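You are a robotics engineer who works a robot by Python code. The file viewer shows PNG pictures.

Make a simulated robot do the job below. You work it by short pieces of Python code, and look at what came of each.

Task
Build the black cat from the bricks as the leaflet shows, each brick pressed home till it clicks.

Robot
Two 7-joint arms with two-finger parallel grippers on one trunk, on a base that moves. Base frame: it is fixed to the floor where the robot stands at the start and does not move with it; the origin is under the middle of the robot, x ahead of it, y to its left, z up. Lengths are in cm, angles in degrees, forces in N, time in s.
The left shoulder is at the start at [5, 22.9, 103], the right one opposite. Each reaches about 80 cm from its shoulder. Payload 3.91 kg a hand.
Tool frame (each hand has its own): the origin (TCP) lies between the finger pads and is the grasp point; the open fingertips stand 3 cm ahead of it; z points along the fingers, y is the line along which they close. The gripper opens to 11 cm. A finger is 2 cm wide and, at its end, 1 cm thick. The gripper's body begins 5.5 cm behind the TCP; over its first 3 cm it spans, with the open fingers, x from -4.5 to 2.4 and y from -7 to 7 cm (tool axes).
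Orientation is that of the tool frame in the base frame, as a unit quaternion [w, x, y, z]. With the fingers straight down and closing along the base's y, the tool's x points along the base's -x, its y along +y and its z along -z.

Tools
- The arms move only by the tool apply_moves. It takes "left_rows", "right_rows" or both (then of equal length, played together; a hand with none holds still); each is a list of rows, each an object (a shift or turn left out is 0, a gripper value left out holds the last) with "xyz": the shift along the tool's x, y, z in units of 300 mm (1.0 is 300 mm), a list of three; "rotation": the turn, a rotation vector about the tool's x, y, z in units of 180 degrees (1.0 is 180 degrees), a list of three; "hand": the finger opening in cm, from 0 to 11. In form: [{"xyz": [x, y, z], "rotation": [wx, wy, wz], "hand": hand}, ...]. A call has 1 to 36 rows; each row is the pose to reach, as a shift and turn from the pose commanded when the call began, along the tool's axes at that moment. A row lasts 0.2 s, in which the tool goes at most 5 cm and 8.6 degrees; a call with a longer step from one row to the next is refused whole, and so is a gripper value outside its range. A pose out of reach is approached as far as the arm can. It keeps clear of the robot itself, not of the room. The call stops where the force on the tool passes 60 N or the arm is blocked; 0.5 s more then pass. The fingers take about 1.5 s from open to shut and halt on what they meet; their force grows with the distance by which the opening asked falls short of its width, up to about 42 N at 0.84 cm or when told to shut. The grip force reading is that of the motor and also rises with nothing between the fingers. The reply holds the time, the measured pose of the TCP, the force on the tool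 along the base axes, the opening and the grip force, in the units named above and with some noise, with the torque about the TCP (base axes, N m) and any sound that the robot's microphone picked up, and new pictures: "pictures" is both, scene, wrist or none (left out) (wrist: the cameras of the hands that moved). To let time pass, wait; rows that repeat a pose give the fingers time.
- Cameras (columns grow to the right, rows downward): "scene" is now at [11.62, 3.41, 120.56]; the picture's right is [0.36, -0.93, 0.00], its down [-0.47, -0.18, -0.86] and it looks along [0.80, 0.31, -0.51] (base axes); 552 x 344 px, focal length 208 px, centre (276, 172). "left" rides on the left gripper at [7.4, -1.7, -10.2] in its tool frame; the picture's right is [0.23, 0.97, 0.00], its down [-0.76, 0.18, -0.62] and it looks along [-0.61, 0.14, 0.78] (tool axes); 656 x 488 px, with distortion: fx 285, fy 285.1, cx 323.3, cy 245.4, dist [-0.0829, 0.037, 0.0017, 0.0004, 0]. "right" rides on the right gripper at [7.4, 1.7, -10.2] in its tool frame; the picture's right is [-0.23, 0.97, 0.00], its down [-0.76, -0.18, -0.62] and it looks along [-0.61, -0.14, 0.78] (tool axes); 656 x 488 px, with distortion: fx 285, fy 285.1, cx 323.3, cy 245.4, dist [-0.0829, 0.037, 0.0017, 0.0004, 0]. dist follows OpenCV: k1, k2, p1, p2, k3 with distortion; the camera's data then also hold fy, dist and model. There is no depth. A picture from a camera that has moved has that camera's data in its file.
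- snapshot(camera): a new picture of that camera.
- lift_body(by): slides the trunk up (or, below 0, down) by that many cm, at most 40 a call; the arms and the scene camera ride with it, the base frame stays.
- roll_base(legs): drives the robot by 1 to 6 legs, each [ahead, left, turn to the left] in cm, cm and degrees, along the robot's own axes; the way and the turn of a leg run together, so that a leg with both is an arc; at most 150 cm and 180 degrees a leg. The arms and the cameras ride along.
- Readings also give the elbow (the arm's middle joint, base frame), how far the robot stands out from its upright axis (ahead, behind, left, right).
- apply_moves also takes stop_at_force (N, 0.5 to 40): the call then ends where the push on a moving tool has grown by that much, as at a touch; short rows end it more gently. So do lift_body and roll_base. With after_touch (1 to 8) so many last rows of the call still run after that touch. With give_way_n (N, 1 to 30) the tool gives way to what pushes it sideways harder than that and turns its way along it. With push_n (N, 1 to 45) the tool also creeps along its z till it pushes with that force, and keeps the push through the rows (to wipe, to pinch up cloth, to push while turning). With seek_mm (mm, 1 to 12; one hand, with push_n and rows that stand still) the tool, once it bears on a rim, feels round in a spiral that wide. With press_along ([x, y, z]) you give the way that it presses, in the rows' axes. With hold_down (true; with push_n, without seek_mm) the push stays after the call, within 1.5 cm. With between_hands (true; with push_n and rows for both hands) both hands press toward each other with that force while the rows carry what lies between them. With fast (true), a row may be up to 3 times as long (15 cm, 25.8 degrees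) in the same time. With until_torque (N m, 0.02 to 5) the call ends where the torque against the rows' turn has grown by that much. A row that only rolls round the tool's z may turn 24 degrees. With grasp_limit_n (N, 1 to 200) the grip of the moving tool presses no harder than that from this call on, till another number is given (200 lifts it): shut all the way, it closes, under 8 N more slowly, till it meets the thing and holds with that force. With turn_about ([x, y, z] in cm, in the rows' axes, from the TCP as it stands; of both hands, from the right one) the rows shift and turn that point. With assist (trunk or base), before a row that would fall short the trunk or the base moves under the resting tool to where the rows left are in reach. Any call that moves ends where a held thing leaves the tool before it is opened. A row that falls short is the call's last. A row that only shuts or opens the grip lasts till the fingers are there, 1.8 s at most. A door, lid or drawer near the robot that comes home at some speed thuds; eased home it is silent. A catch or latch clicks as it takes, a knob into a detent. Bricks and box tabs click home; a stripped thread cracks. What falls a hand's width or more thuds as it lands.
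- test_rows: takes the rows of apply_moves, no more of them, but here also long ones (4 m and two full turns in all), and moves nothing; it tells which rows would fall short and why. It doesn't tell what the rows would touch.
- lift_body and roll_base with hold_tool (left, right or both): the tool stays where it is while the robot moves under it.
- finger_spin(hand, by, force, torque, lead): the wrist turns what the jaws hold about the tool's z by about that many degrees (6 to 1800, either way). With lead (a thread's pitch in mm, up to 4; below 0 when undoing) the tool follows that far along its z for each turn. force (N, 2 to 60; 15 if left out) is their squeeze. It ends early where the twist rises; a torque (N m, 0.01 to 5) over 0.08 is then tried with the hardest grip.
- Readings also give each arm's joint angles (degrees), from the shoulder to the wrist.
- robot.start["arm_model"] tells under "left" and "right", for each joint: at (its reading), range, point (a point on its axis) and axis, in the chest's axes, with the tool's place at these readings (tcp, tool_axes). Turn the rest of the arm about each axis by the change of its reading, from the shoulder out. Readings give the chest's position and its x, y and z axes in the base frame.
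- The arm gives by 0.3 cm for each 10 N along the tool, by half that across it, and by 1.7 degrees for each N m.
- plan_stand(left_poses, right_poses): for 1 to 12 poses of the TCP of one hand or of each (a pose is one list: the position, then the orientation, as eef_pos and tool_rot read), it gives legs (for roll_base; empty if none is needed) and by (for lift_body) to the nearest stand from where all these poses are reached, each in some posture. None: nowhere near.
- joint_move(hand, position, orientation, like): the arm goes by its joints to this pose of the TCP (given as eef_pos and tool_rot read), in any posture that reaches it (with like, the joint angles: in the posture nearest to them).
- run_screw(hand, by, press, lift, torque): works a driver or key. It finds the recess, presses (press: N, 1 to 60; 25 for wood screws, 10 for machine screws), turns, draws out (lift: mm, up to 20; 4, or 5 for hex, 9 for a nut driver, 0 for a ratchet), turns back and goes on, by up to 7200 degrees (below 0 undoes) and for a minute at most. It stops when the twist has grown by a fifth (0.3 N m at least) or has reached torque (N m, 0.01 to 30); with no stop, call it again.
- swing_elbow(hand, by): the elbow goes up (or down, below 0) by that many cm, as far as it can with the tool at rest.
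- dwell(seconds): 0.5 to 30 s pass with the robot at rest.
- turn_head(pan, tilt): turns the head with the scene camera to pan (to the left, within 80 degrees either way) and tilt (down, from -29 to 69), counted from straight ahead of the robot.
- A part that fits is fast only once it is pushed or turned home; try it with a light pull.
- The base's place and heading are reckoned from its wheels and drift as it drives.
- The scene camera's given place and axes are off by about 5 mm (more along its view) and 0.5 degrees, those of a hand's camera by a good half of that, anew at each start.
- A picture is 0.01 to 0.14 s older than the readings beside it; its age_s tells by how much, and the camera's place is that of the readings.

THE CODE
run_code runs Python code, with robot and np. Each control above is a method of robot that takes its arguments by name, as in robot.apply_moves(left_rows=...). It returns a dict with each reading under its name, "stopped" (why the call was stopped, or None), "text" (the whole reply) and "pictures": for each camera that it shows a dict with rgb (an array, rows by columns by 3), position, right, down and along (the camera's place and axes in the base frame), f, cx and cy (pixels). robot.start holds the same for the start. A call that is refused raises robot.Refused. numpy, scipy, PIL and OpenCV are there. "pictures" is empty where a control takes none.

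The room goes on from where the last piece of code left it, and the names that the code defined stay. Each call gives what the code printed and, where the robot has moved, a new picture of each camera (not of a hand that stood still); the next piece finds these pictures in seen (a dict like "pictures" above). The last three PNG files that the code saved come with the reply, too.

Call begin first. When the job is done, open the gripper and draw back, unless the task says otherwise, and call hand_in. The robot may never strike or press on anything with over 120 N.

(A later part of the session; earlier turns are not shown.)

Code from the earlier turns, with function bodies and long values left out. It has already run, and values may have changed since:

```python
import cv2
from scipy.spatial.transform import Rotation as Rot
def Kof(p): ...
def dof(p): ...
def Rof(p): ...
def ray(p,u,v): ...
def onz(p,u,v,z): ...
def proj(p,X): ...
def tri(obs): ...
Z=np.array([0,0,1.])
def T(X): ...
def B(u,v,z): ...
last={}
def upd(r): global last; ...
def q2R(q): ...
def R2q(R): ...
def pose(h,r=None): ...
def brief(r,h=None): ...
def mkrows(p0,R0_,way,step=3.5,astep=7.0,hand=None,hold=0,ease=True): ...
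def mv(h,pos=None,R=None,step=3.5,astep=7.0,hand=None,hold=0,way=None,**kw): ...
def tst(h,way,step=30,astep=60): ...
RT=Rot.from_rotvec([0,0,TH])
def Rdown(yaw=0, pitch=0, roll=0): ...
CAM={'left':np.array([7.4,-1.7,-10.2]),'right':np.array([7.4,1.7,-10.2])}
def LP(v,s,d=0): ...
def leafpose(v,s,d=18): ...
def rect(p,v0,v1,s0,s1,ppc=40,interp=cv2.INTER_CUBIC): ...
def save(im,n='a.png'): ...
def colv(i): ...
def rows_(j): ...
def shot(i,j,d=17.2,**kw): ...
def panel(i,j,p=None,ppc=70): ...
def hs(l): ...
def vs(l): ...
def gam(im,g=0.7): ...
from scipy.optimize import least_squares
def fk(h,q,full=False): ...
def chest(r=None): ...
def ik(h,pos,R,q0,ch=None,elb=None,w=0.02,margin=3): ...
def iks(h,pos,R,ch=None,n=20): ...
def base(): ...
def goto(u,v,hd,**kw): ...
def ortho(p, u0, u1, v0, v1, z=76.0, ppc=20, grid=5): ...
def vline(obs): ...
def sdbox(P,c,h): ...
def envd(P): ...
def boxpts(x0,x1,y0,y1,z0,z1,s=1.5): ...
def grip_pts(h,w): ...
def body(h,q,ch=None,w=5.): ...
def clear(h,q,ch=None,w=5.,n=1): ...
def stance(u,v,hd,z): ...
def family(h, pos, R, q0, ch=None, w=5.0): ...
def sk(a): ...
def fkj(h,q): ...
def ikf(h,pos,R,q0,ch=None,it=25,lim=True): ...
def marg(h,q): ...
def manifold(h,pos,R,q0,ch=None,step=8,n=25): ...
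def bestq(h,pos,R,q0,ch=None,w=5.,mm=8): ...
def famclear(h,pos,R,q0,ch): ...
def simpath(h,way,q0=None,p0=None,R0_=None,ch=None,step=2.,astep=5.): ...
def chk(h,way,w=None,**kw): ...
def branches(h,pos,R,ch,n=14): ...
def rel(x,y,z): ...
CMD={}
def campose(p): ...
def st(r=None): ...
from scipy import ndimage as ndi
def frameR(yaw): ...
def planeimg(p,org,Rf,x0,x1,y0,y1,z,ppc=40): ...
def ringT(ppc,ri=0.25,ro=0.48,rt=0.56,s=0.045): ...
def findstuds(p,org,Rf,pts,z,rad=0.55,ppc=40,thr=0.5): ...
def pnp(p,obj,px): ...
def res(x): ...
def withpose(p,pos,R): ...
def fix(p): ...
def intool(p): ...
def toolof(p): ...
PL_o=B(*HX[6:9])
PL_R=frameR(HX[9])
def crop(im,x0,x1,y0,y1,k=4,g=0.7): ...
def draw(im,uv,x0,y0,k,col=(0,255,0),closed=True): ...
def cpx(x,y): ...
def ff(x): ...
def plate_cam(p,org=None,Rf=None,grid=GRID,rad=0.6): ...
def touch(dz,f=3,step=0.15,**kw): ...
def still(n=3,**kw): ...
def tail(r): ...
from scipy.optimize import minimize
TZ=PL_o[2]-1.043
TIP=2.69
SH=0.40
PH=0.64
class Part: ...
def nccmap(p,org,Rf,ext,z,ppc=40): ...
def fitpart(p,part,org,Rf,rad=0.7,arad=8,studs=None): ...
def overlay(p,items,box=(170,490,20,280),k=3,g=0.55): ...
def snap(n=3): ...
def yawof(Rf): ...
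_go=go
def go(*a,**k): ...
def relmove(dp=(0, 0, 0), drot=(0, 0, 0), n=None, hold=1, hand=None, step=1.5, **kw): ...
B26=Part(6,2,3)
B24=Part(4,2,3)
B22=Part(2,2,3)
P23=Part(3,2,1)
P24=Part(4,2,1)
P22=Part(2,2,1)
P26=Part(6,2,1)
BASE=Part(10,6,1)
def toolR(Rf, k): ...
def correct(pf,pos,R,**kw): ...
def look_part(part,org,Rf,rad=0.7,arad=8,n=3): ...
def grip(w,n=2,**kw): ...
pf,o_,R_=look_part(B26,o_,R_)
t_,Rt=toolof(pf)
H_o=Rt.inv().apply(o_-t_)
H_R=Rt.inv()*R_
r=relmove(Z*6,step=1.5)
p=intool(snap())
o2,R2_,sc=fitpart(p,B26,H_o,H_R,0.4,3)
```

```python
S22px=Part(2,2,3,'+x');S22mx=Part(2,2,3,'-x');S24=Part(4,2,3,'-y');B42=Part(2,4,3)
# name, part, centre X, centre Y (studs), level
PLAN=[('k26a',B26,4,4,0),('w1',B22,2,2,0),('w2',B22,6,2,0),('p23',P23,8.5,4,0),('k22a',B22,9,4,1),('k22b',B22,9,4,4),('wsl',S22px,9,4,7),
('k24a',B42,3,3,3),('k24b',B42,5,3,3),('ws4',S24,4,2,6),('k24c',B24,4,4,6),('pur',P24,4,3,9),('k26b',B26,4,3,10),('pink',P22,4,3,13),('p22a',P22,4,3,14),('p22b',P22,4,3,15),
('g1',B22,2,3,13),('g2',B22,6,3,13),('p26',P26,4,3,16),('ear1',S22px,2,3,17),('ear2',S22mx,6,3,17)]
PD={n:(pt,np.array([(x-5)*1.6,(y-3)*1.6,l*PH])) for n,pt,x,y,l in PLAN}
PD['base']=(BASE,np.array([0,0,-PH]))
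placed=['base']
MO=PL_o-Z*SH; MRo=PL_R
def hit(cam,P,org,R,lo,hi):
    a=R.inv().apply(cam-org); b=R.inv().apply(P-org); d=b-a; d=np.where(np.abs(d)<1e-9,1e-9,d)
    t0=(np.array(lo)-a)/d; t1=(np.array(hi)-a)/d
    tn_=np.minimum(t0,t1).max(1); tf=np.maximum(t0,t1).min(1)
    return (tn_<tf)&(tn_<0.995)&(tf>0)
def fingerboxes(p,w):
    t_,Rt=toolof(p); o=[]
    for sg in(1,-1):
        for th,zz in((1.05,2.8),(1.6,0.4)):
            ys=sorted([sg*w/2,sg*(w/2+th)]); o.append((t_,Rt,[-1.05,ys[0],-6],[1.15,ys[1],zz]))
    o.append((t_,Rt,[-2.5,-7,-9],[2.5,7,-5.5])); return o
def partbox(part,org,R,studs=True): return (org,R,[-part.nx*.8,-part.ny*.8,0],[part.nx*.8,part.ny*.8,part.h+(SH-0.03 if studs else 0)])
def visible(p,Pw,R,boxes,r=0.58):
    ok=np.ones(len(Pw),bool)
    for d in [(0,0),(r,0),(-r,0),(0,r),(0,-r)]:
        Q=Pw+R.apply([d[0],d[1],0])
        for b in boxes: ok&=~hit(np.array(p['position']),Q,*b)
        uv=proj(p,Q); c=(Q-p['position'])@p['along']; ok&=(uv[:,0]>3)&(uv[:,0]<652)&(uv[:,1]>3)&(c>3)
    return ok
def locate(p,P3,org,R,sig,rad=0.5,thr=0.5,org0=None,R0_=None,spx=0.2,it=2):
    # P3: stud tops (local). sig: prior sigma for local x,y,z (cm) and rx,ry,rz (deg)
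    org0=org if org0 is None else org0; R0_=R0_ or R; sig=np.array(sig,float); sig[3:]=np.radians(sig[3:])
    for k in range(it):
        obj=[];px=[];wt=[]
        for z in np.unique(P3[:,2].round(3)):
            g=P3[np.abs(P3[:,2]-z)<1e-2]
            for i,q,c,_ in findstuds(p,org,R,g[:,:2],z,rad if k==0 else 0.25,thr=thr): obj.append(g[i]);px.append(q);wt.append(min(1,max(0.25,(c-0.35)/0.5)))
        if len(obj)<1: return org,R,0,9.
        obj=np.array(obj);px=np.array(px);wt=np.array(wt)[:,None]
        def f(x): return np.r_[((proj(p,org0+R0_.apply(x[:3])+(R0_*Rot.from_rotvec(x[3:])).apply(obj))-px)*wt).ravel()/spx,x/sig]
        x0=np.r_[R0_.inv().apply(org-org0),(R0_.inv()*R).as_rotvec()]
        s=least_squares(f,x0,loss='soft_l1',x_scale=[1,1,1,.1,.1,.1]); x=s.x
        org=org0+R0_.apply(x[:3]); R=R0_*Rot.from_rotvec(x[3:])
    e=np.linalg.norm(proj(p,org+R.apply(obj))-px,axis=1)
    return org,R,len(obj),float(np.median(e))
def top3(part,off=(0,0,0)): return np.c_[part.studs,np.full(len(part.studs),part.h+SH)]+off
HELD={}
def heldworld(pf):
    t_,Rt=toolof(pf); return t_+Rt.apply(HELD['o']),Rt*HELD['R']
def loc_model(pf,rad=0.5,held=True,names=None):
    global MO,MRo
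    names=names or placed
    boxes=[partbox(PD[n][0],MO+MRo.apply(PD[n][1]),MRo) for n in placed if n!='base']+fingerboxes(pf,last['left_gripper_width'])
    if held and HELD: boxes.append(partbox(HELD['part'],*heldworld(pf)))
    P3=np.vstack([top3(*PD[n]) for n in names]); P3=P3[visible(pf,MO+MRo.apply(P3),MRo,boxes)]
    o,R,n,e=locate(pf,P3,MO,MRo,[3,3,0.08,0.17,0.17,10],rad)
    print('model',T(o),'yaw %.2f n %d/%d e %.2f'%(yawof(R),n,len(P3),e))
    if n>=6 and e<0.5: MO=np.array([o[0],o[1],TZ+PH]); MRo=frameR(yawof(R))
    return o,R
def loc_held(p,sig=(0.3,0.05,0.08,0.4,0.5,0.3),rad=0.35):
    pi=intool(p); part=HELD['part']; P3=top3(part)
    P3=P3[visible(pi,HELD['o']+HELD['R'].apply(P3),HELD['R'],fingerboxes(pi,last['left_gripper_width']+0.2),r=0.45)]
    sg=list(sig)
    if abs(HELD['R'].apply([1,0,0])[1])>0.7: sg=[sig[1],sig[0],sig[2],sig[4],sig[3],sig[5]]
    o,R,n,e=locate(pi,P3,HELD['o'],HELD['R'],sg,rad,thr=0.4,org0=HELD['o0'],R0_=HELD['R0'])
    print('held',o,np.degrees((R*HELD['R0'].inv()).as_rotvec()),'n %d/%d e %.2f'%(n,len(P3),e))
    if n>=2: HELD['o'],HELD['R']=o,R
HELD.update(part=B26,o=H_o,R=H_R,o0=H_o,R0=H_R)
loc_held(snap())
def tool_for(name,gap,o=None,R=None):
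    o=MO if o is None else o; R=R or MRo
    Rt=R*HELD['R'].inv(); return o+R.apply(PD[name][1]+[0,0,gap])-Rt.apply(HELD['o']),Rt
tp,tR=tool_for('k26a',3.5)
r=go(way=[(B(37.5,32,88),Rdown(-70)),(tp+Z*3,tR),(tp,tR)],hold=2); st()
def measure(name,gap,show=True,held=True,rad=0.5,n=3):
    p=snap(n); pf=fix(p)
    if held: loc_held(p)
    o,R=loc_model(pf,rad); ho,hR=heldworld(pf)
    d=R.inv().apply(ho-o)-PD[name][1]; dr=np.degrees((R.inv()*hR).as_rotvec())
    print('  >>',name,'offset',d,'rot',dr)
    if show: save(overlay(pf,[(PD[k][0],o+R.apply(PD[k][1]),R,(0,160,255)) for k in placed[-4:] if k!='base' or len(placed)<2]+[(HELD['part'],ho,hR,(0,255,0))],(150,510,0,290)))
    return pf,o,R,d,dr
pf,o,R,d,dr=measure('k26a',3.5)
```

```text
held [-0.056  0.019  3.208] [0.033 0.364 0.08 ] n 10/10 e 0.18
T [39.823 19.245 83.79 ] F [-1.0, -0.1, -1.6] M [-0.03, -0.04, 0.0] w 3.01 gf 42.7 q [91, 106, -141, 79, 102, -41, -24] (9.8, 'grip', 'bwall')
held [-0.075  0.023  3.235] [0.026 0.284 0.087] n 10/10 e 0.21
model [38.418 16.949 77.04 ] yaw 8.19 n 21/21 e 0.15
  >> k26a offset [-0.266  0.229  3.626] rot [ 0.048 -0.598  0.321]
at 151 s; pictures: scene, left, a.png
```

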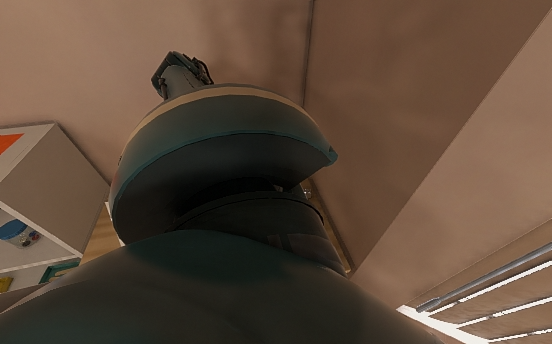

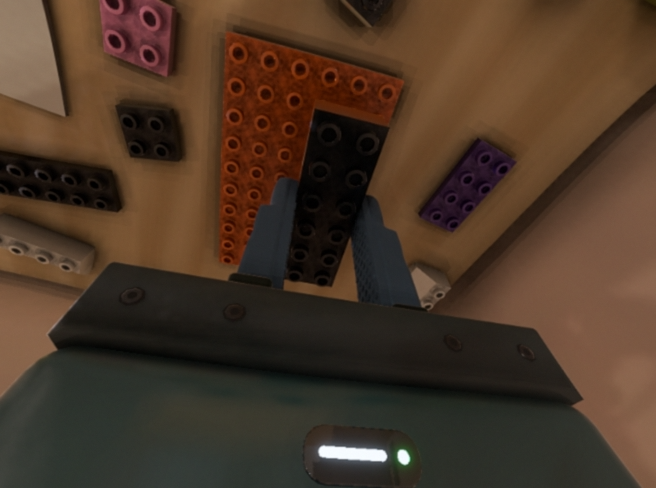

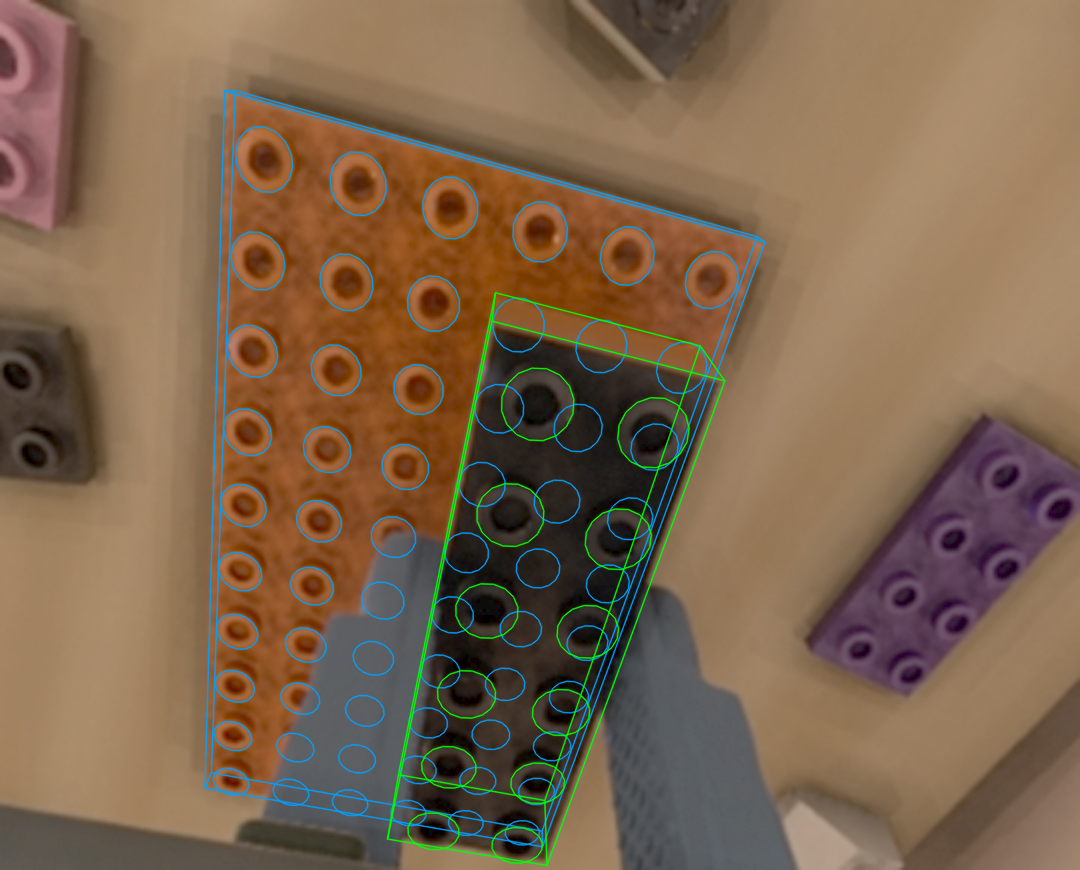

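```python
r=upd(robot.swing_elbow(hand='left',by=6)); st(); tail(r)
def servo(name,gap,tol=0.035,atol=0.3,maxit=5,bias=(0,0),first=None,show=True):
    for i in range(maxit+1):
        pf,o,R,d,dr=first if (first and i==0) else measure(name,gap,show=False)
        e=d-[bias[0],bias[1],gap]
        if (np.abs(e[:2]).max()<tol and abs(e[2])<0.15 and abs(dr[2])<atol and np.abs(dr[:2]).max()<0.6) or i==maxit: break
        assert np.abs(e[:2]).max()<1.0 and np.abs(dr).max()<6
        tp,tR=tool_for(name,gap,o,R); tp=tp+R.apply([bias[0],bias[1],0])
        t_,R_=toolof(pf); relmove(tp-t_,(tR*R_.inv()).as_rotvec(),step=0.8,hold=2,stop_at_force=6)
        if last['stopped']: break
    if show:
        ho,hR=heldworld(pf)
        save(overlay(pf,[(PD[k][0],o+R.apply(PD[k][1]),R,(0,160,255)) for k in placed[-3:] if k!='base' or len(placed)<2]+[(HELD['part'],ho,hR,(0,255,0))],(190,470,30,280)))
    return pf,o,R,d,dr
m=servo('k26a',0.7); st()
```

```text
T [39.833 19.243 83.78 ] F [0.1, 0.1, -0.4] M [0.0, 0.0, 0.02] w 3.01 gf 42.2 q [-20, 100, -58, 80, 150, -23, -48] (9.7, 'grip', 'bwall')
stops so far: 2 
held [-0.066  0.021  3.219] [0.018 0.35  0.103] n 10/10 e 0.27
model [38.436 16.937 77.036] yaw 8.18 n 21/21 e 0.15
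  >> k26a offset [-0.286  0.222  3.634] rot [ 0.031 -0.477  0.348]
held [-0.068  0.022  3.222] [0.006 0.353 0.097] n 10/10 e 0.25
model [38.385 17.027 77.093] yaw 8.13 n 17/17 e 0.23
  >> k26a offset [-0.063  0.084  0.643] rot [ 0.177 -0.003 -0.125]
held [-0.064  0.021  3.218] [0.02  0.386 0.091] n 10/10 e 0.25
model [38.313 16.952 77.004] yaw 8.14 n 18/18 e 0.20
  >> k26a offset [ 0.096 -0.104  0.726] rot [ 0.064  0.045 -0.128]
held [-0.068  0.021  3.222] [-0.002  0.364  0.104] n 10/10 e 0.24
model [38.384 17.064 76.991] yaw 8.14 n 17/17 e 0.25
  >> k26a offset [ 0.01  -0.052  0.731] rot [ 0.212  0.059 -0.121]
held [-0.068  0.021  3.222] [0.007 0.356 0.093] n 10/10 e 0.24
model [38.321 16.963 76.995] yaw 8.12 n 18/18 e 0.21
  >> k26a offset [0.029 0.093 0.744] rot [-0.348 -0.189  0.226]
held [-0.067  0.021  3.221] [0.006 0.351 0.092] n 10/10 e 0.25
model [38.402 16.962 76.995] yaw 8.09 n 17/17 e 0.22
  >> k26a offset [-0.071 -0.114  0.613] rot [-0.161  0.347 -0.254]
T [39.607 18.925 80.83 ] F [0.6, 0.2, 0.2] M [-0.02, 0.0, 0.0] w 3.01 gf 41.9 q [-22, 94, -52, 75, 138, -25, -41] (9.4, 'upper', 'prop1')
at 159 s; pictures: scene, left, a.png
```

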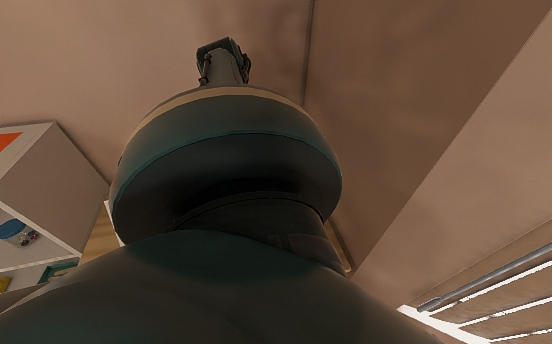

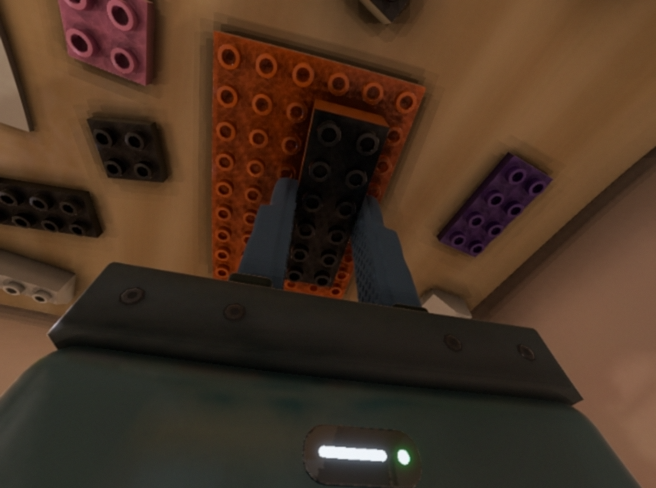

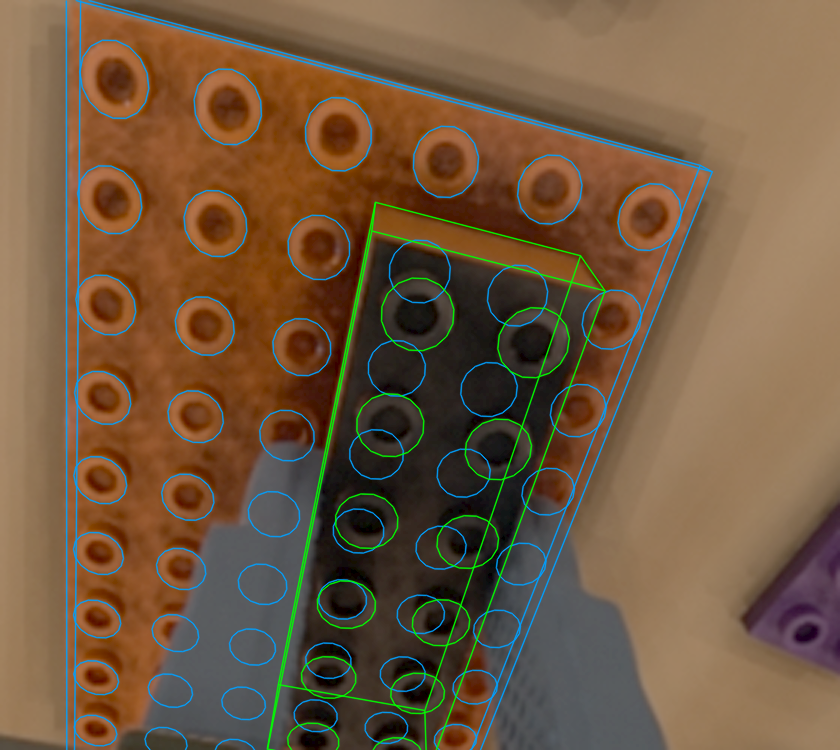

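```python
def servo(name,gap,tol=0.06,atol=0.4,maxit=6,bias=(0,0),first=None,show=True):
    for i in range(maxit+1):
        pf,o,R,d,dr=first if (first and i==0) else measure(name,gap,show=False)
        e=d-[bias[0],bias[1],gap]
        if (np.abs(e[:2]).max()<tol and abs(e[2])<0.2 and abs(dr[2])<atol and np.abs(dr[:2]).max()<0.7) or i==maxit: break
        assert np.abs(e[:2]).max()<1.0 and np.abs(dr).max()<6
        sh=lambda a,s: np.where(np.abs(a)>2*s,a-np.sign(a)*s,a/2)
        dp=-R.apply(sh(e,0.06)); rv=-R.apply(np.radians(sh(dr,0.25)))
        t_,R_=toolof(pf); ho,hR=heldworld(pf); dp=dp+np.cross(rv,t_-ho)
        relmove(dp,rv,step=0.8,hold=2,stop_at_force=6)
        if last['stopped']: break
    if show: showm(pf,o,R)
    return pf,o,R,d,dr
def showm(pf,o,R,fn='a.png',held=True):
    it=[(PD[k][0],o+R.apply(PD[k][1]),R,(0,160,255)) for k in placed[-2:] if k!='base']
    if held and HELD: it.append((HELD['part'],*heldworld(pf),(0,255,0)))
    save(overlay(pf,it,(190,470,30,280),k=2.5),fn)
m=servo('k26a',0.7,first=m,show=False)
r=relmove(-Z*0.9,n=9,hold=0,stop_at_force=4); st(); tail(r)
m=measure('k26a',0,show=False); showm(*m[:3])
```

```text
held [-0.071  0.021  3.225] [0.033 0.325 0.087] n 10/10 e 0.27
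model [38.445 17.049 76.975] yaw 8.15 n 17/17 e 0.20
  >> k26a offset [ 0.074 -0.053  0.645] rot [-0.043 -0.162  0.103]
held [-0.068  0.022  3.222] [0.016 0.354 0.074] n 10/10 e 0.24
model [38.472 17.05  76.937] yaw 8.18 n 17/17 e 0.27
  >> k26a offset [-0.024 -0.011  0.632] rot [-0.066 -0.093  0.133]
STOPPED stopped in row 7 (left hand): the force on the tool changed by as much as was asked; the commanded pose now lies on the row's line, as far along as the tool got
T [39.65  19.069 80.6  ] F [-0.8, 0.7, -0.2] M [0.06, 0.03, 0.0] w 3.01 gf 41.6 q [-22, 94, -52, 74, 139, -25, -41] (9.3, 'upper', 'prop1')
stops so far: 2|stopped in row 7 (left hand): the force on the tool changed by as much as was asked; the commanded pose now lies on the row's line, as far along as the tool got 
held [-0.071  0.022  3.226] [0.013 0.327 0.077] n 10/10 e 0.23
model [38.383 17.176 76.994] yaw 8.26 n 17/17 e 0.18
  >> k26a offset [-0.018  0.001  0.36 ] rot [-0.016 -0.034 -0.048]
at 163 s; pictures: scene, a.png
```

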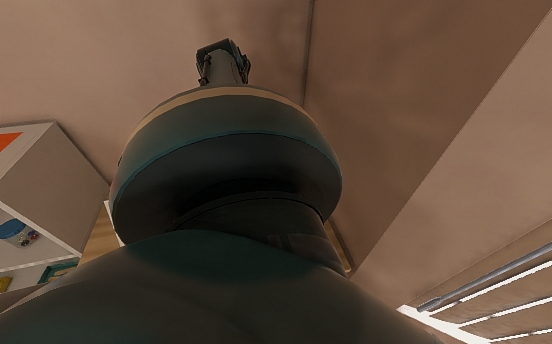

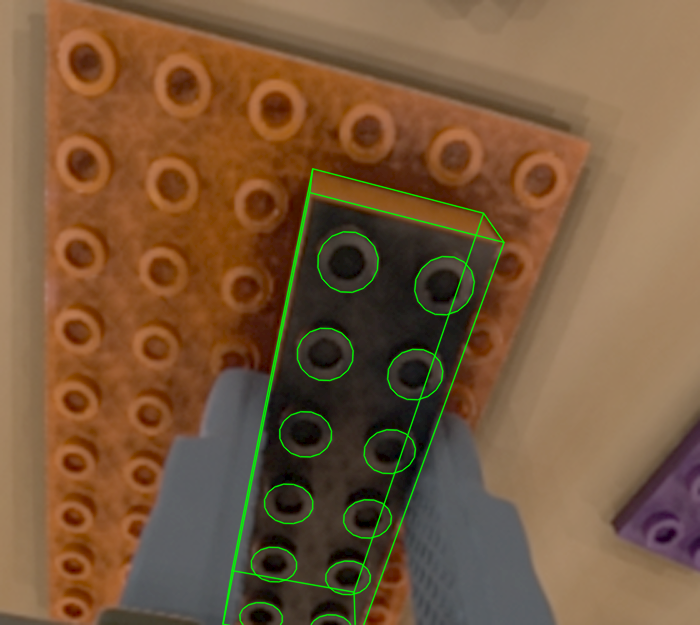

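```python
r=still(12,push_n=25); st(); print(r['text']); print([k for k in r.keys()])
m=measure('k26a',0,show=False); showm(*m[:3])
```

```text
T [39.643 19.04  80.55 ] F [-4.3, 3.7, 24.4] M [0.13, 0.08, 0.06] w 3.01 gf 42.1 q [-22, 93, -52, 73, 137, -26, -40] (9.1, 'upper', 'prop1')
t: 165.6
left_eef_pos: [99.29, 25.46, 80.55]
left_tool_rot: [-0.001, 0.566, 0.825, 0.005]
left_force: [-4.3, 3.7, 24.4]
left_mean force: [-3.04, 4.27, 22.55]
left_moment: [0.13, 0.08, 0.06]
left_gripper_width: 3.01
left_grasp_force: 42.1
left_joint angles: [-21.7, 92.8, -51.5, 73.4, 136.6, -25.7, -39.6]
left_elbow: [86.23, 30.79, 125.79]
right_eef_pos: [11.73, -11.28, 87.88]
right_tool_rot: [0.167, 0.606, 0.766, -0.134]
right_force: [0.3, 0.4, -1.2]
right_mean force: [-0.04, 0.14, -0.14]
right_moment: [0.0, 0.02, 0.02]
right_gripper_width: 4.04
right_grasp_force: 0.1
right_joint angles: [44.5, 75.7, -95.7, 133.5, -163.1, 58.7, -97.8]
right_elbow: [-15.98, 1.5, 119.2]
left joints allow a turn about the tool's z of: [130.0, -210.0]
trunk travel left (down, up): [-48.3, 2.0]
robot x, y, heading: [32.5, 24.45, -77.0]
stands out: [32.3, 29.5, 71.3, 58.9]
chest position: [32.2, 24.6, 126.26]
chest axes: [[0.2266, -0.974, 0.001], [0.974, 0.2266, 0.0027], [-0.0028, 0.0003, 1.0]]
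head pan, tilt: [75.0, 45.1]
stops so far: 2
['stopped', 'text', 't', 'left_eef_pos', 'left_tool_rot', 'left_force', 'left_mean force', 'left_moment', 'left_gripper_width', 'left_grasp_force', 'left_joint angles', 'left_elbow', 'right_eef_pos', 'right_tool_rot', 'right_force', 'right_mean force', 'right_moment', 'right_gripper_width', 'right_grasp_force', 'right_joint angles', 'right_elbow', "left joints allow a turn about the tool's z of", 'trunk travel left (down, up)', 'robot x, y, heading', 'stands out', 'chest position', 'chest axes', 'head pan, tilt', 'stops so far', 'pictures']
held [-0.066  0.022  3.22 ] [-0.028  0.393  0.077] n 10/10 e 0.23
model [38.413 17.135 76.986] yaw 8.21 n 17/17 e 0.25
  >> k26a offset [-0.022  0.004  0.319] rot [ 0.349  0.286 -0.05 ]
at 166 s; pictures: scene, a.png
```

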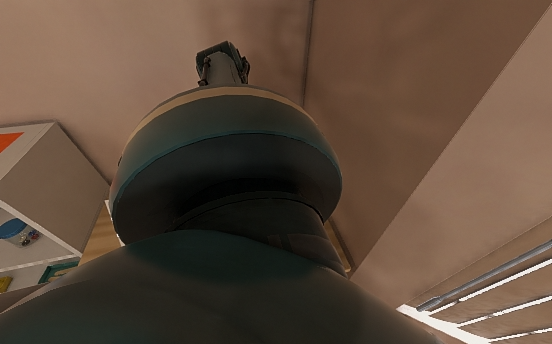

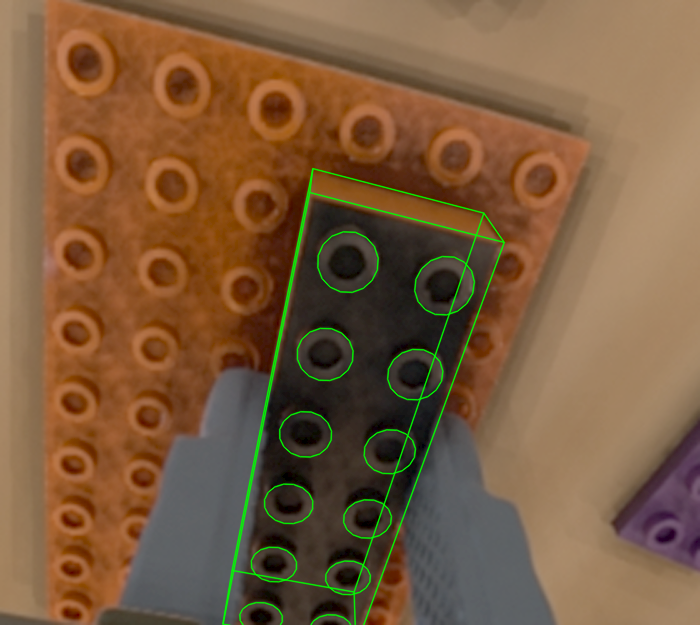

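```python
KNOWN=set(last.keys())
def extra(r): 
    print({k:v for k,v in r.items() if k not in KNOWN}, [l for l in r['text'].split('\n') if l.split(':')[0] not in KNOWN], 'mean',r.get('left_mean force'))
r=still(12,push_n=42); st(); extra(r)
m=measure('k26a',0,show=False); showm(*m[:3])
```

```text
T [39.775 18.897 80.19 ] F [-5.8, 7.1, 41.0] M [0.23, 0.42, -0.09] w 3.01 gf 42.0 q [-22, 92, -51, 72, 135, -27, -39] (8.8, 'upper', 'prop1')
{'heard': 'click'} ['heard: click'] mean [-6.69, 7.03, 39.44]
held [-0.059  0.018  3.204] [0.123 0.322 0.036] n 10/10 e 0.26
model [38.5   17.122 76.959] yaw 8.28 n 17/17 e 0.23
  >> k26a offset [-0.026 -0.001  0.019] rot [ 0.101  0.261 -0.084]
at 168 s; pictures: scene, left, a.png
```

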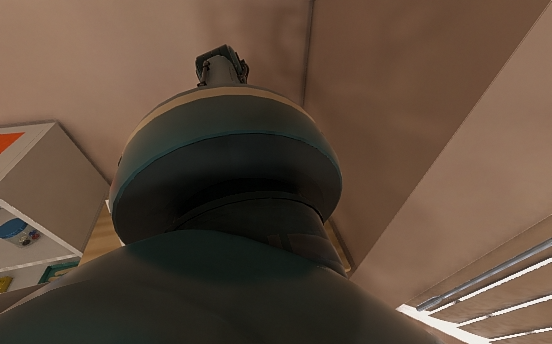

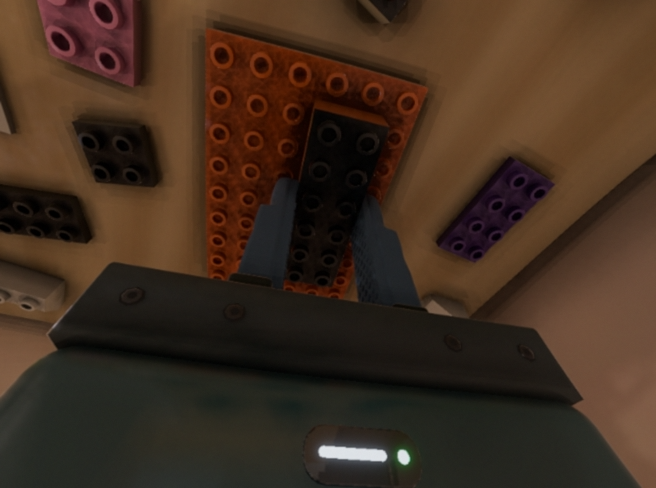

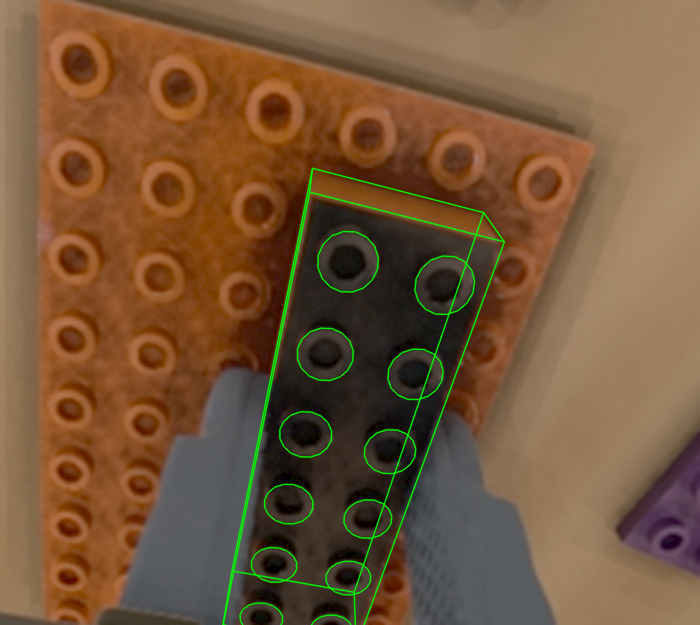

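```python
r=upd(robot.dwell(seconds=0.5)); print(r['left_mean force'])
r=still(10,push_n=2); st(); extra(r)
r=grip(4.4,2); st(); extra(r)
r=relmove(Z*3.5,step=1.0); st()
HELD.clear()
def verify(name,show=True):
    p=snap(3); pf=fix(p)
    if name not in placed: placed.append(name)
    o,R=loc_model(pf,names=[n for n in placed if n!=name],held=False)
    part,off=PD[name]; P3=top3(part)
    P3=P3[visible(pf,o+R.apply(P3+off),R,fingerboxes(pf,last['left_gripper_width']),r=0.5)]
    o2,R2,n,e=locate(pf,P3,o+R.apply(off),R,[0.04,0.04,0.5,1,1,0.5],0.4,thr=0.4)
    print('  verify',name,R.inv().apply(o2-o)-off,np.degrees((R.inv()*R2).as_rotvec()),n,round(e,2))
    if show: showm(pf,o,R,held=False)
verify('k26a')
```

```text
[-7.22, 7.32, 41.03]
T [39.789 19.048 80.29 ] F [-0.7, -0.2, 2.7] M [0.23, -0.02, 0.03] w 3.01 gf 41.8 q [-22, 93, -52, 74, 136, -25, -39] (9.1, 'upper', 'prop1')
{} [] mean [-0.25, 0.53, 5.66]
T [39.655 18.956 80.02 ] F [1.0, 0.8, 0.4] M [-0.03, 0.0, 0.01] w 4.41 gf 0.1 q [-22, 93, -52, 74, 137, -25, -40] (9.1, 'upper', 'prop1')
{} [] mean [0.07, 0.2, 0.49]
T [39.751 19.108 83.65 ] F [-0.4, -0.2, -0.5] M [-0.01, -0.03, 0.02] w 4.41 gf 0.2 q [-20, 100, -58, 80, 147, -24, -46] (9.9, 'upper', 'prop1')
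model [38.25  17.154 76.911] yaw 8.28 n 19/19 e 0.18
  verify k26a [-0.064 -0.009  0.114] [-0.112  0.733  0.006] 12 0.17
at 173 s; pictures: scene, left, a.png
```

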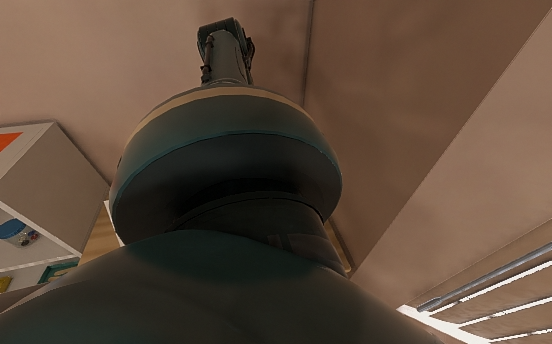

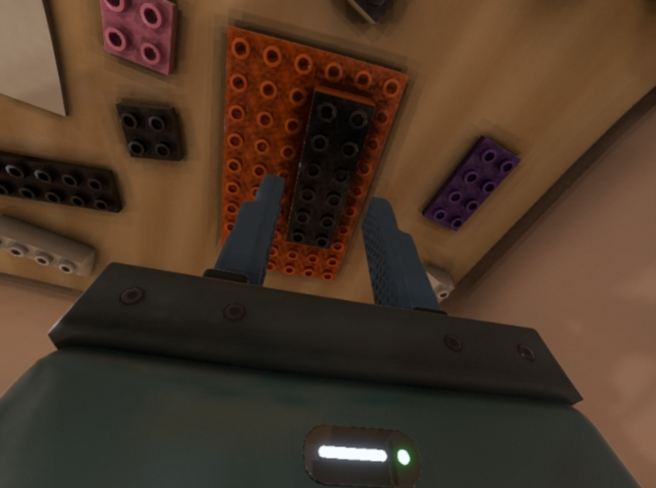

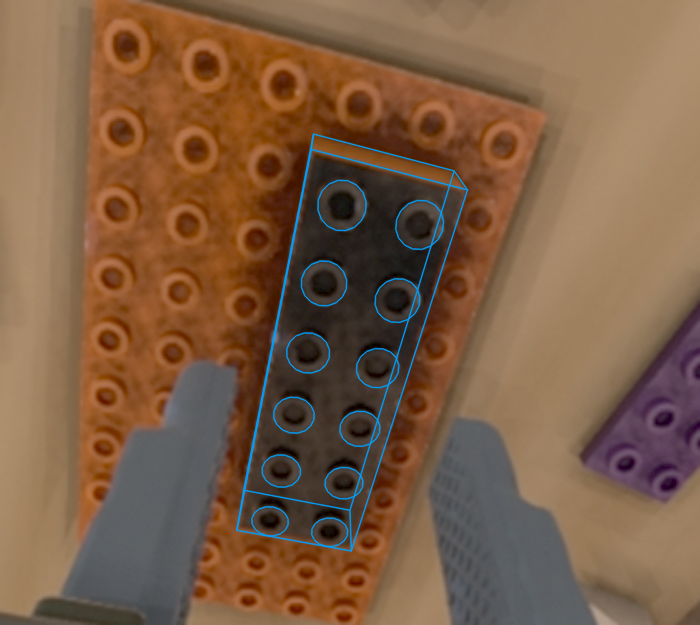

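```python
_envd=envd
def modeld(Pw):
    Q=MRo.inv().apply(Pw-MO); d=np.full(len(Q),99.)
    for n in placed:
        pt,off=PD[n]; d=np.minimum(d,sdbox(Q,off+[0,0,(pt.h+SH)/2],np.array([pt.nx*.8,pt.ny*.8,(pt.h+SH)/2])))
    return d
def grip_pts(h,w):
    cy=CAM[h][1]; W=max(6.0,w/2+1.6)
    return np.vstack([boxpts(-4.5,2.4,-W,W,-11.5,-5.5,2),boxpts(5.5,10.0,cy-2,cy+2,-13.5,-8.6,2)])
def fing_pts(w): return np.vstack([boxpts(-1,1,w/2,w/2+1.4,-5.5,3,1.5),boxpts(-1,1,-w/2-1.4,-w/2,-5.5,3,1.5)])
def clear(h,q,ch=None,w=5.,n=1):
    res=[]; b=body(h,q,ch,w)
    c,Rc=ch or chest(); p,R,_,_=fkj(h,q); b['fing']=(fing_pts(w)@(Rc@R).T+Rc@p+c,0.)
    for k,(Pp,rad) in b.items():
        for e,d in envd(T(Pp)).items(): res.append((round(float(d.min()-rad),1),k,e))
    res.append((round(float(modeld(b['grip'][0]).min()),1),'grip','model'))
    res.sort(); return res[0] if n==1 else res[:n]
def ztransit(): return max(MO[2]+max(PD[n][1][2]+PD[n][0].h for n in placed)+SH,79)+TIP+3.0
def tyaw():
    y=(Rdown(0).inv()*pose('left')[1]); m=(RT.inv()*pose('left')[1]).as_matrix(); a=np.degrees(np.arctan2(-m[1,0],-m[0,0]))
    return a-360 if a>80 else a
def travel(pos,yaw,hand=None,zt=None,R=None):
    p0,R0_=pose('left'); zt=max(zt or ztransit(),pos[2]); y0=tyaw(); R=R or Rdown(yaw)
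    a=np.array([p0[0],p0[1],max(zt,p0[2])]); b=np.array([pos[0],pos[1],zt])
    way=([(a,R0_)] if a[2]>p0[2]+0.1 else [])+[((a+b)/2,Rdown((y0+yaw)/2)),(b,R)]
    r=go(way=way,hand=hand,step=3.5,astep=8,hold=1)
    assert not r['stopped']
    if zt-pos[2]>0.2: r=go(pos,R,step=2,hold=1); assert not r['stopped']
    return r
def hover(part,u,v,a,k,opening,zh=3.5,rad=0.75,arad=10):
    travel(B(u,v,TZ+TIP+part.h+SH+zh-1.5),a+k,hand=opening); st()
    pf,o_,R_=look_part(part,B(u,v,TZ),frameR(a),rad,arad)
    save(overlay(pf,[(part,o_,R_,(0,255,0))],(190,470,30,280),k=2),'b.png')
    return pf,o_,R_
def take(part,k,pf,o_,R_,tip=0.7,force=40,lift=4.0,off=(0,0)):
    def tgt(dz): return o_+R_.apply([off[0],off[1],0])+Z*(TIP+tip+dz)
    c=chk('left',[(tgt(0),toolR(R_,k))]); print(c); assert c[0][0]>0.8
    correct(pf,tgt(0.5),toolR(R_,k),step=1.0,hold=2,stop_at_force=6); assert not last['stopped']
    pf,o_,R_=look_part(part,o_,R_,0.4,4)
    correct(pf,tgt(0),toolR(R_,k),step=0.25,hold=2,stop_at_force=4); st()
    pf,o_,R_=look_part(part,o_,R_,0.4,4)
    r=grip(0,2,grasp_limit_n=force); st(); extra(r)
    pf,o_,R_=look_part(part,o_,R_,0.6,5)
    t_,Rt=toolof(pf); Ho=Rt.inv().apply(o_-t_); HR=Rt.inv()*R_
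    # the jaws square the part
    Rq=Rdown(k).inv()*frameR(0); dv=(HR*Rq.inv()).as_rotvec(); print('in tool',Ho,np.degrees(dv))
    HR=Rot.from_rotvec([0.5*dv[0],dv[1],0])*Rq; Ho[1]=0.02
    HELD.clear(); HELD.update(part=part,o=Ho,R=HR,o0=Ho.copy(),R0=HR,k=k)
    r=relmove(Z*lift,step=1.0); st(); extra(r)
    p=snap(); loc_held(p)
    save(overlay(intool(p),[(part,HELD['o'],HELD['R'],(0,255,0))],(230,430,90,280),k=2.5),'b.png')
h=hover(B22,29.7,31.2,-83,0,5.2)
```

```text
T [29.648 30.971 83.03 ] F [0.1, 0.0, -0.5] M [-0.03, 0.04, 0.01] w 5.26 gf 0.1 q [18, 106, -108, 104, 140, 0, -48] (4.0, 'wrist', 'leaf')
part [29.609 31.136 76.299] -82.1 ncc 0.76 0.73
at 176 s; pictures: scene, left, b.png
```

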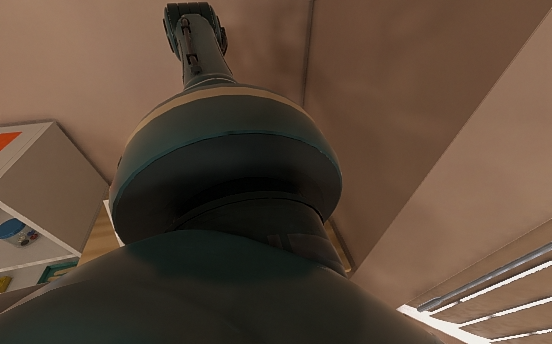

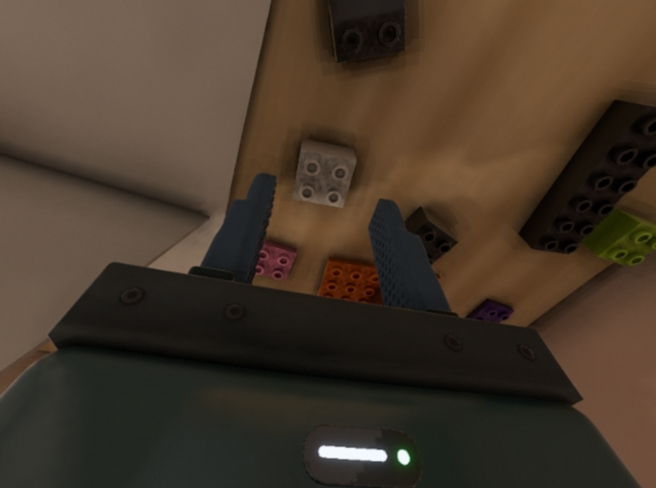

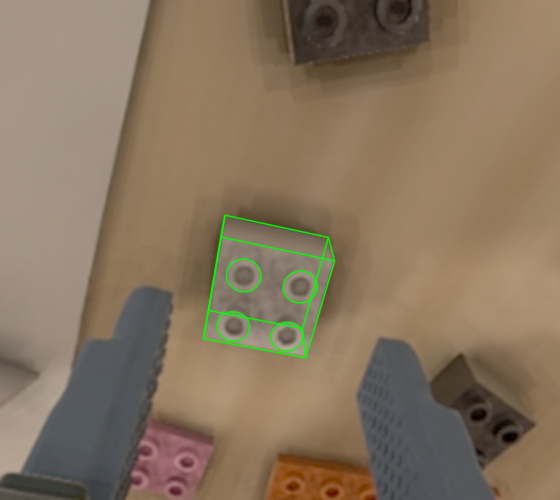

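```python
take(B22,0,*h)
def bring(name,gap=2.0,yawadd=0):
    tp,tR=tool_for(name,gap); y=yawof(MRo)+HELD['k']+yawadd
    travel(tp,y,R=tR); st()
    m=measure(name,gap,show=False,rad=0.7)
    return servo(name,0.75,first=m)
m=bring('w1'); st()
```

```text
((3.8, 'grip', 'prop1'), np.float64(0.03), 24, array([  27.,  100., -118.,   99.,  140.,    1.,  -47.]))
corr [-0.167  0.185 -2.797] [-0.128  0.004  0.949]
part [29.555 31.022 76.299] -82.1 ncc 0.72 0.66
corr [ 0.004 -0.249 -0.705] [-0.177 -0.09  -0.201]
T [29.646 30.961 79.67 ] F [-0.3, 0.6, 1.3] M [0.0, 0.04, 0.0] w 5.26 gf 0.1 q [24, 99, -115, 99, 140, 1, -46] (3.7, 'grip', 'prop1')
part [29.495 31.134 76.299] -82.1 ncc 0.75 0.67
T [29.565 31.011 79.77 ] F [-0.1, 1.0, 0.8] M [0.0, -0.01, 0.02] w 3.02 gf 42.4 q [26, 100, -117, 99, 139, 1, -46] (3.8, 'grip', 'prop1')
{} [] mean [0.12, -0.07, 0.26]
part [29.694 31.028 76.299] -82.99 ncc 0.53 0.33
in tool [0.072 0.02  3.442] [-0.03 -0.06  0.97]
T [29.457 31.168 83.71 ] F [-0.4, 0.5, -0.7] M [0.0, -0.01, 0.0] w 3.02 gf 41.9 q [18, 107, -108, 106, 138, 0, -45] (3.8, 'wrist', 'leaf')
{} [] mean None
held [0.08  0.016 3.445] [ 0.02  -0.24   0.016] n 4/4 e 0.96
T [36.042 21.602 82.45 ] F [-0.1, 0.4, -0.3] M [0.02, 0.05, 0.03] w 3.02 gf 42.2 q [-6, 100, -73, 88, 141, -16, 49] (8.1, 'grip', 'leaf')
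held [0.074 0.03  3.45 ] [ 0.037 -0.137  0.066] n 4/4 e 0.74
model [38.478 17.239 76.872] yaw 8.44 n 35/35 e 0.16
  >> w1 offset [ 0.172 -0.181  2.041] rot [-0.076 -0.388 -0.457]
held [0.079 0.026 3.458] [ 0.073 -0.158 -0.008] n 4/4 e 0.65
model [38.494 17.218 77.089] yaw 8.38 n 34/34 e 0.13
  >> w1 offset [ 0.047 -0.079  0.868] rot [-0.419 -0.274  0.114]
held [0.255 0.005 3.493] [ 0.016 -0.1    0.034] n 4/4 e 0.83
model [38.46  17.184 76.88 ] yaw 8.38 n 34/34 e 0.14
  >> w1 offset [ 0.115 -0.136  0.85 ] rot [-0.268  0.265  0.082]
held [0.255 0.005 3.493] [ 0.015 -0.087  0.034] n 4/4 e 0.76
model [38.473 17.318 76.883] yaw 8.32 n 33/33 e 0.15
  >> w1 offset [ 0.026 -0.136  0.722] rot [0.143 0.014 0.133]
held [0.255 0.005 3.494] [ 0.013 -0.085  0.033] n 4/4 e 0.78
model [38.522 17.194 76.942] yaw 7.77 n 34/34 e 0.12
  >> w1 offset [ 0.079 -0.141  0.746] rot [0.155 0.034 0.672]
held [0.259 0.005 3.487] [ 0.005 -0.081  0.055] n 4/4 e 0.92
model [38.581 17.223 76.904] yaw 7.72 n 33/33 e 0.11
  >> w1 offset [-0.024 -0.13   0.735] rot [0.165 0.017 0.17 ]
held [0.258 0.006 3.489] [ 0.011 -0.074  0.053] n 4/4 e 0.93
model [38.714 17.155 76.953] yaw 7.44 n 34/34 e 0.15
  >> w1 offset [ 0.018 -0.14   0.736] rot [ 0.156 -0.005  0.544]
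T [36.635 21.734 81.21 ] F [-1.2, -0.4, -0.5] M [0.04, -0.02, 0.0] w 3.02 gf 41.9 q [-6, 98, -73, 85, 139, -17, 49] (7.5, 'grip', 'model')
at 190 s; pictures: scene, left, b.png, a.png
```

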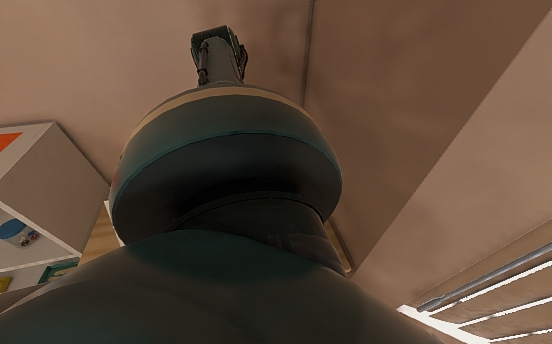

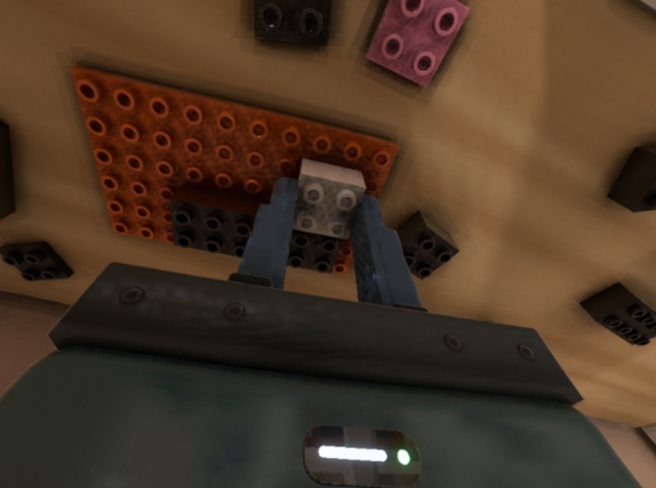

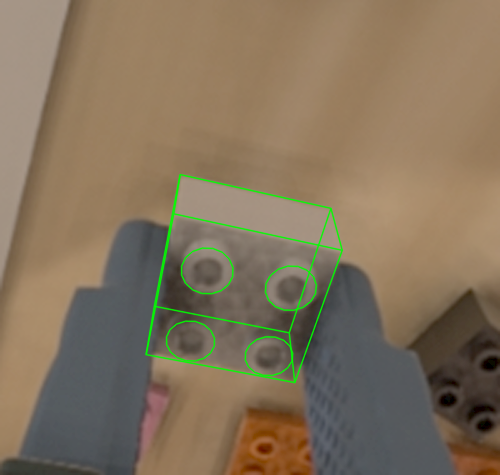

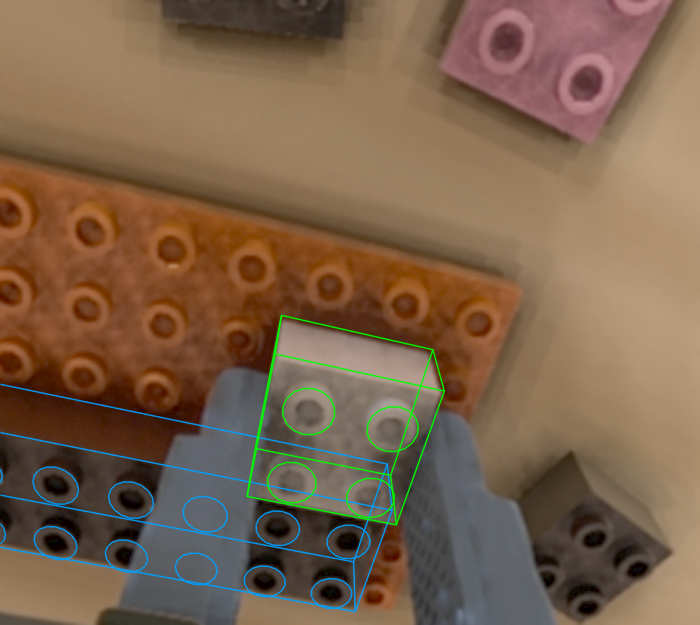

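```python
p=snap(6); pf=fix(p); o,R=loc_model(pf); ho,hR=heldworld(pf)
a=crop(p['rgb'],280,380,145,255,8,0.7)
b=overlay(pf,[(B22,ho,hR,(0,255,0))],(280,380,145,255),8,0.7)
draw(b,proj(pf,o+R.apply(PD['w1'][1]+[0,0,0.736]+B22.wire()[1])),280,145,8,(255,0,0))
save(hs([a,b]))
```

```text
model [38.715 17.154 76.95 ] yaw 7.44 n 33/33 e 0.14
at 190 s; pictures: a.png
```

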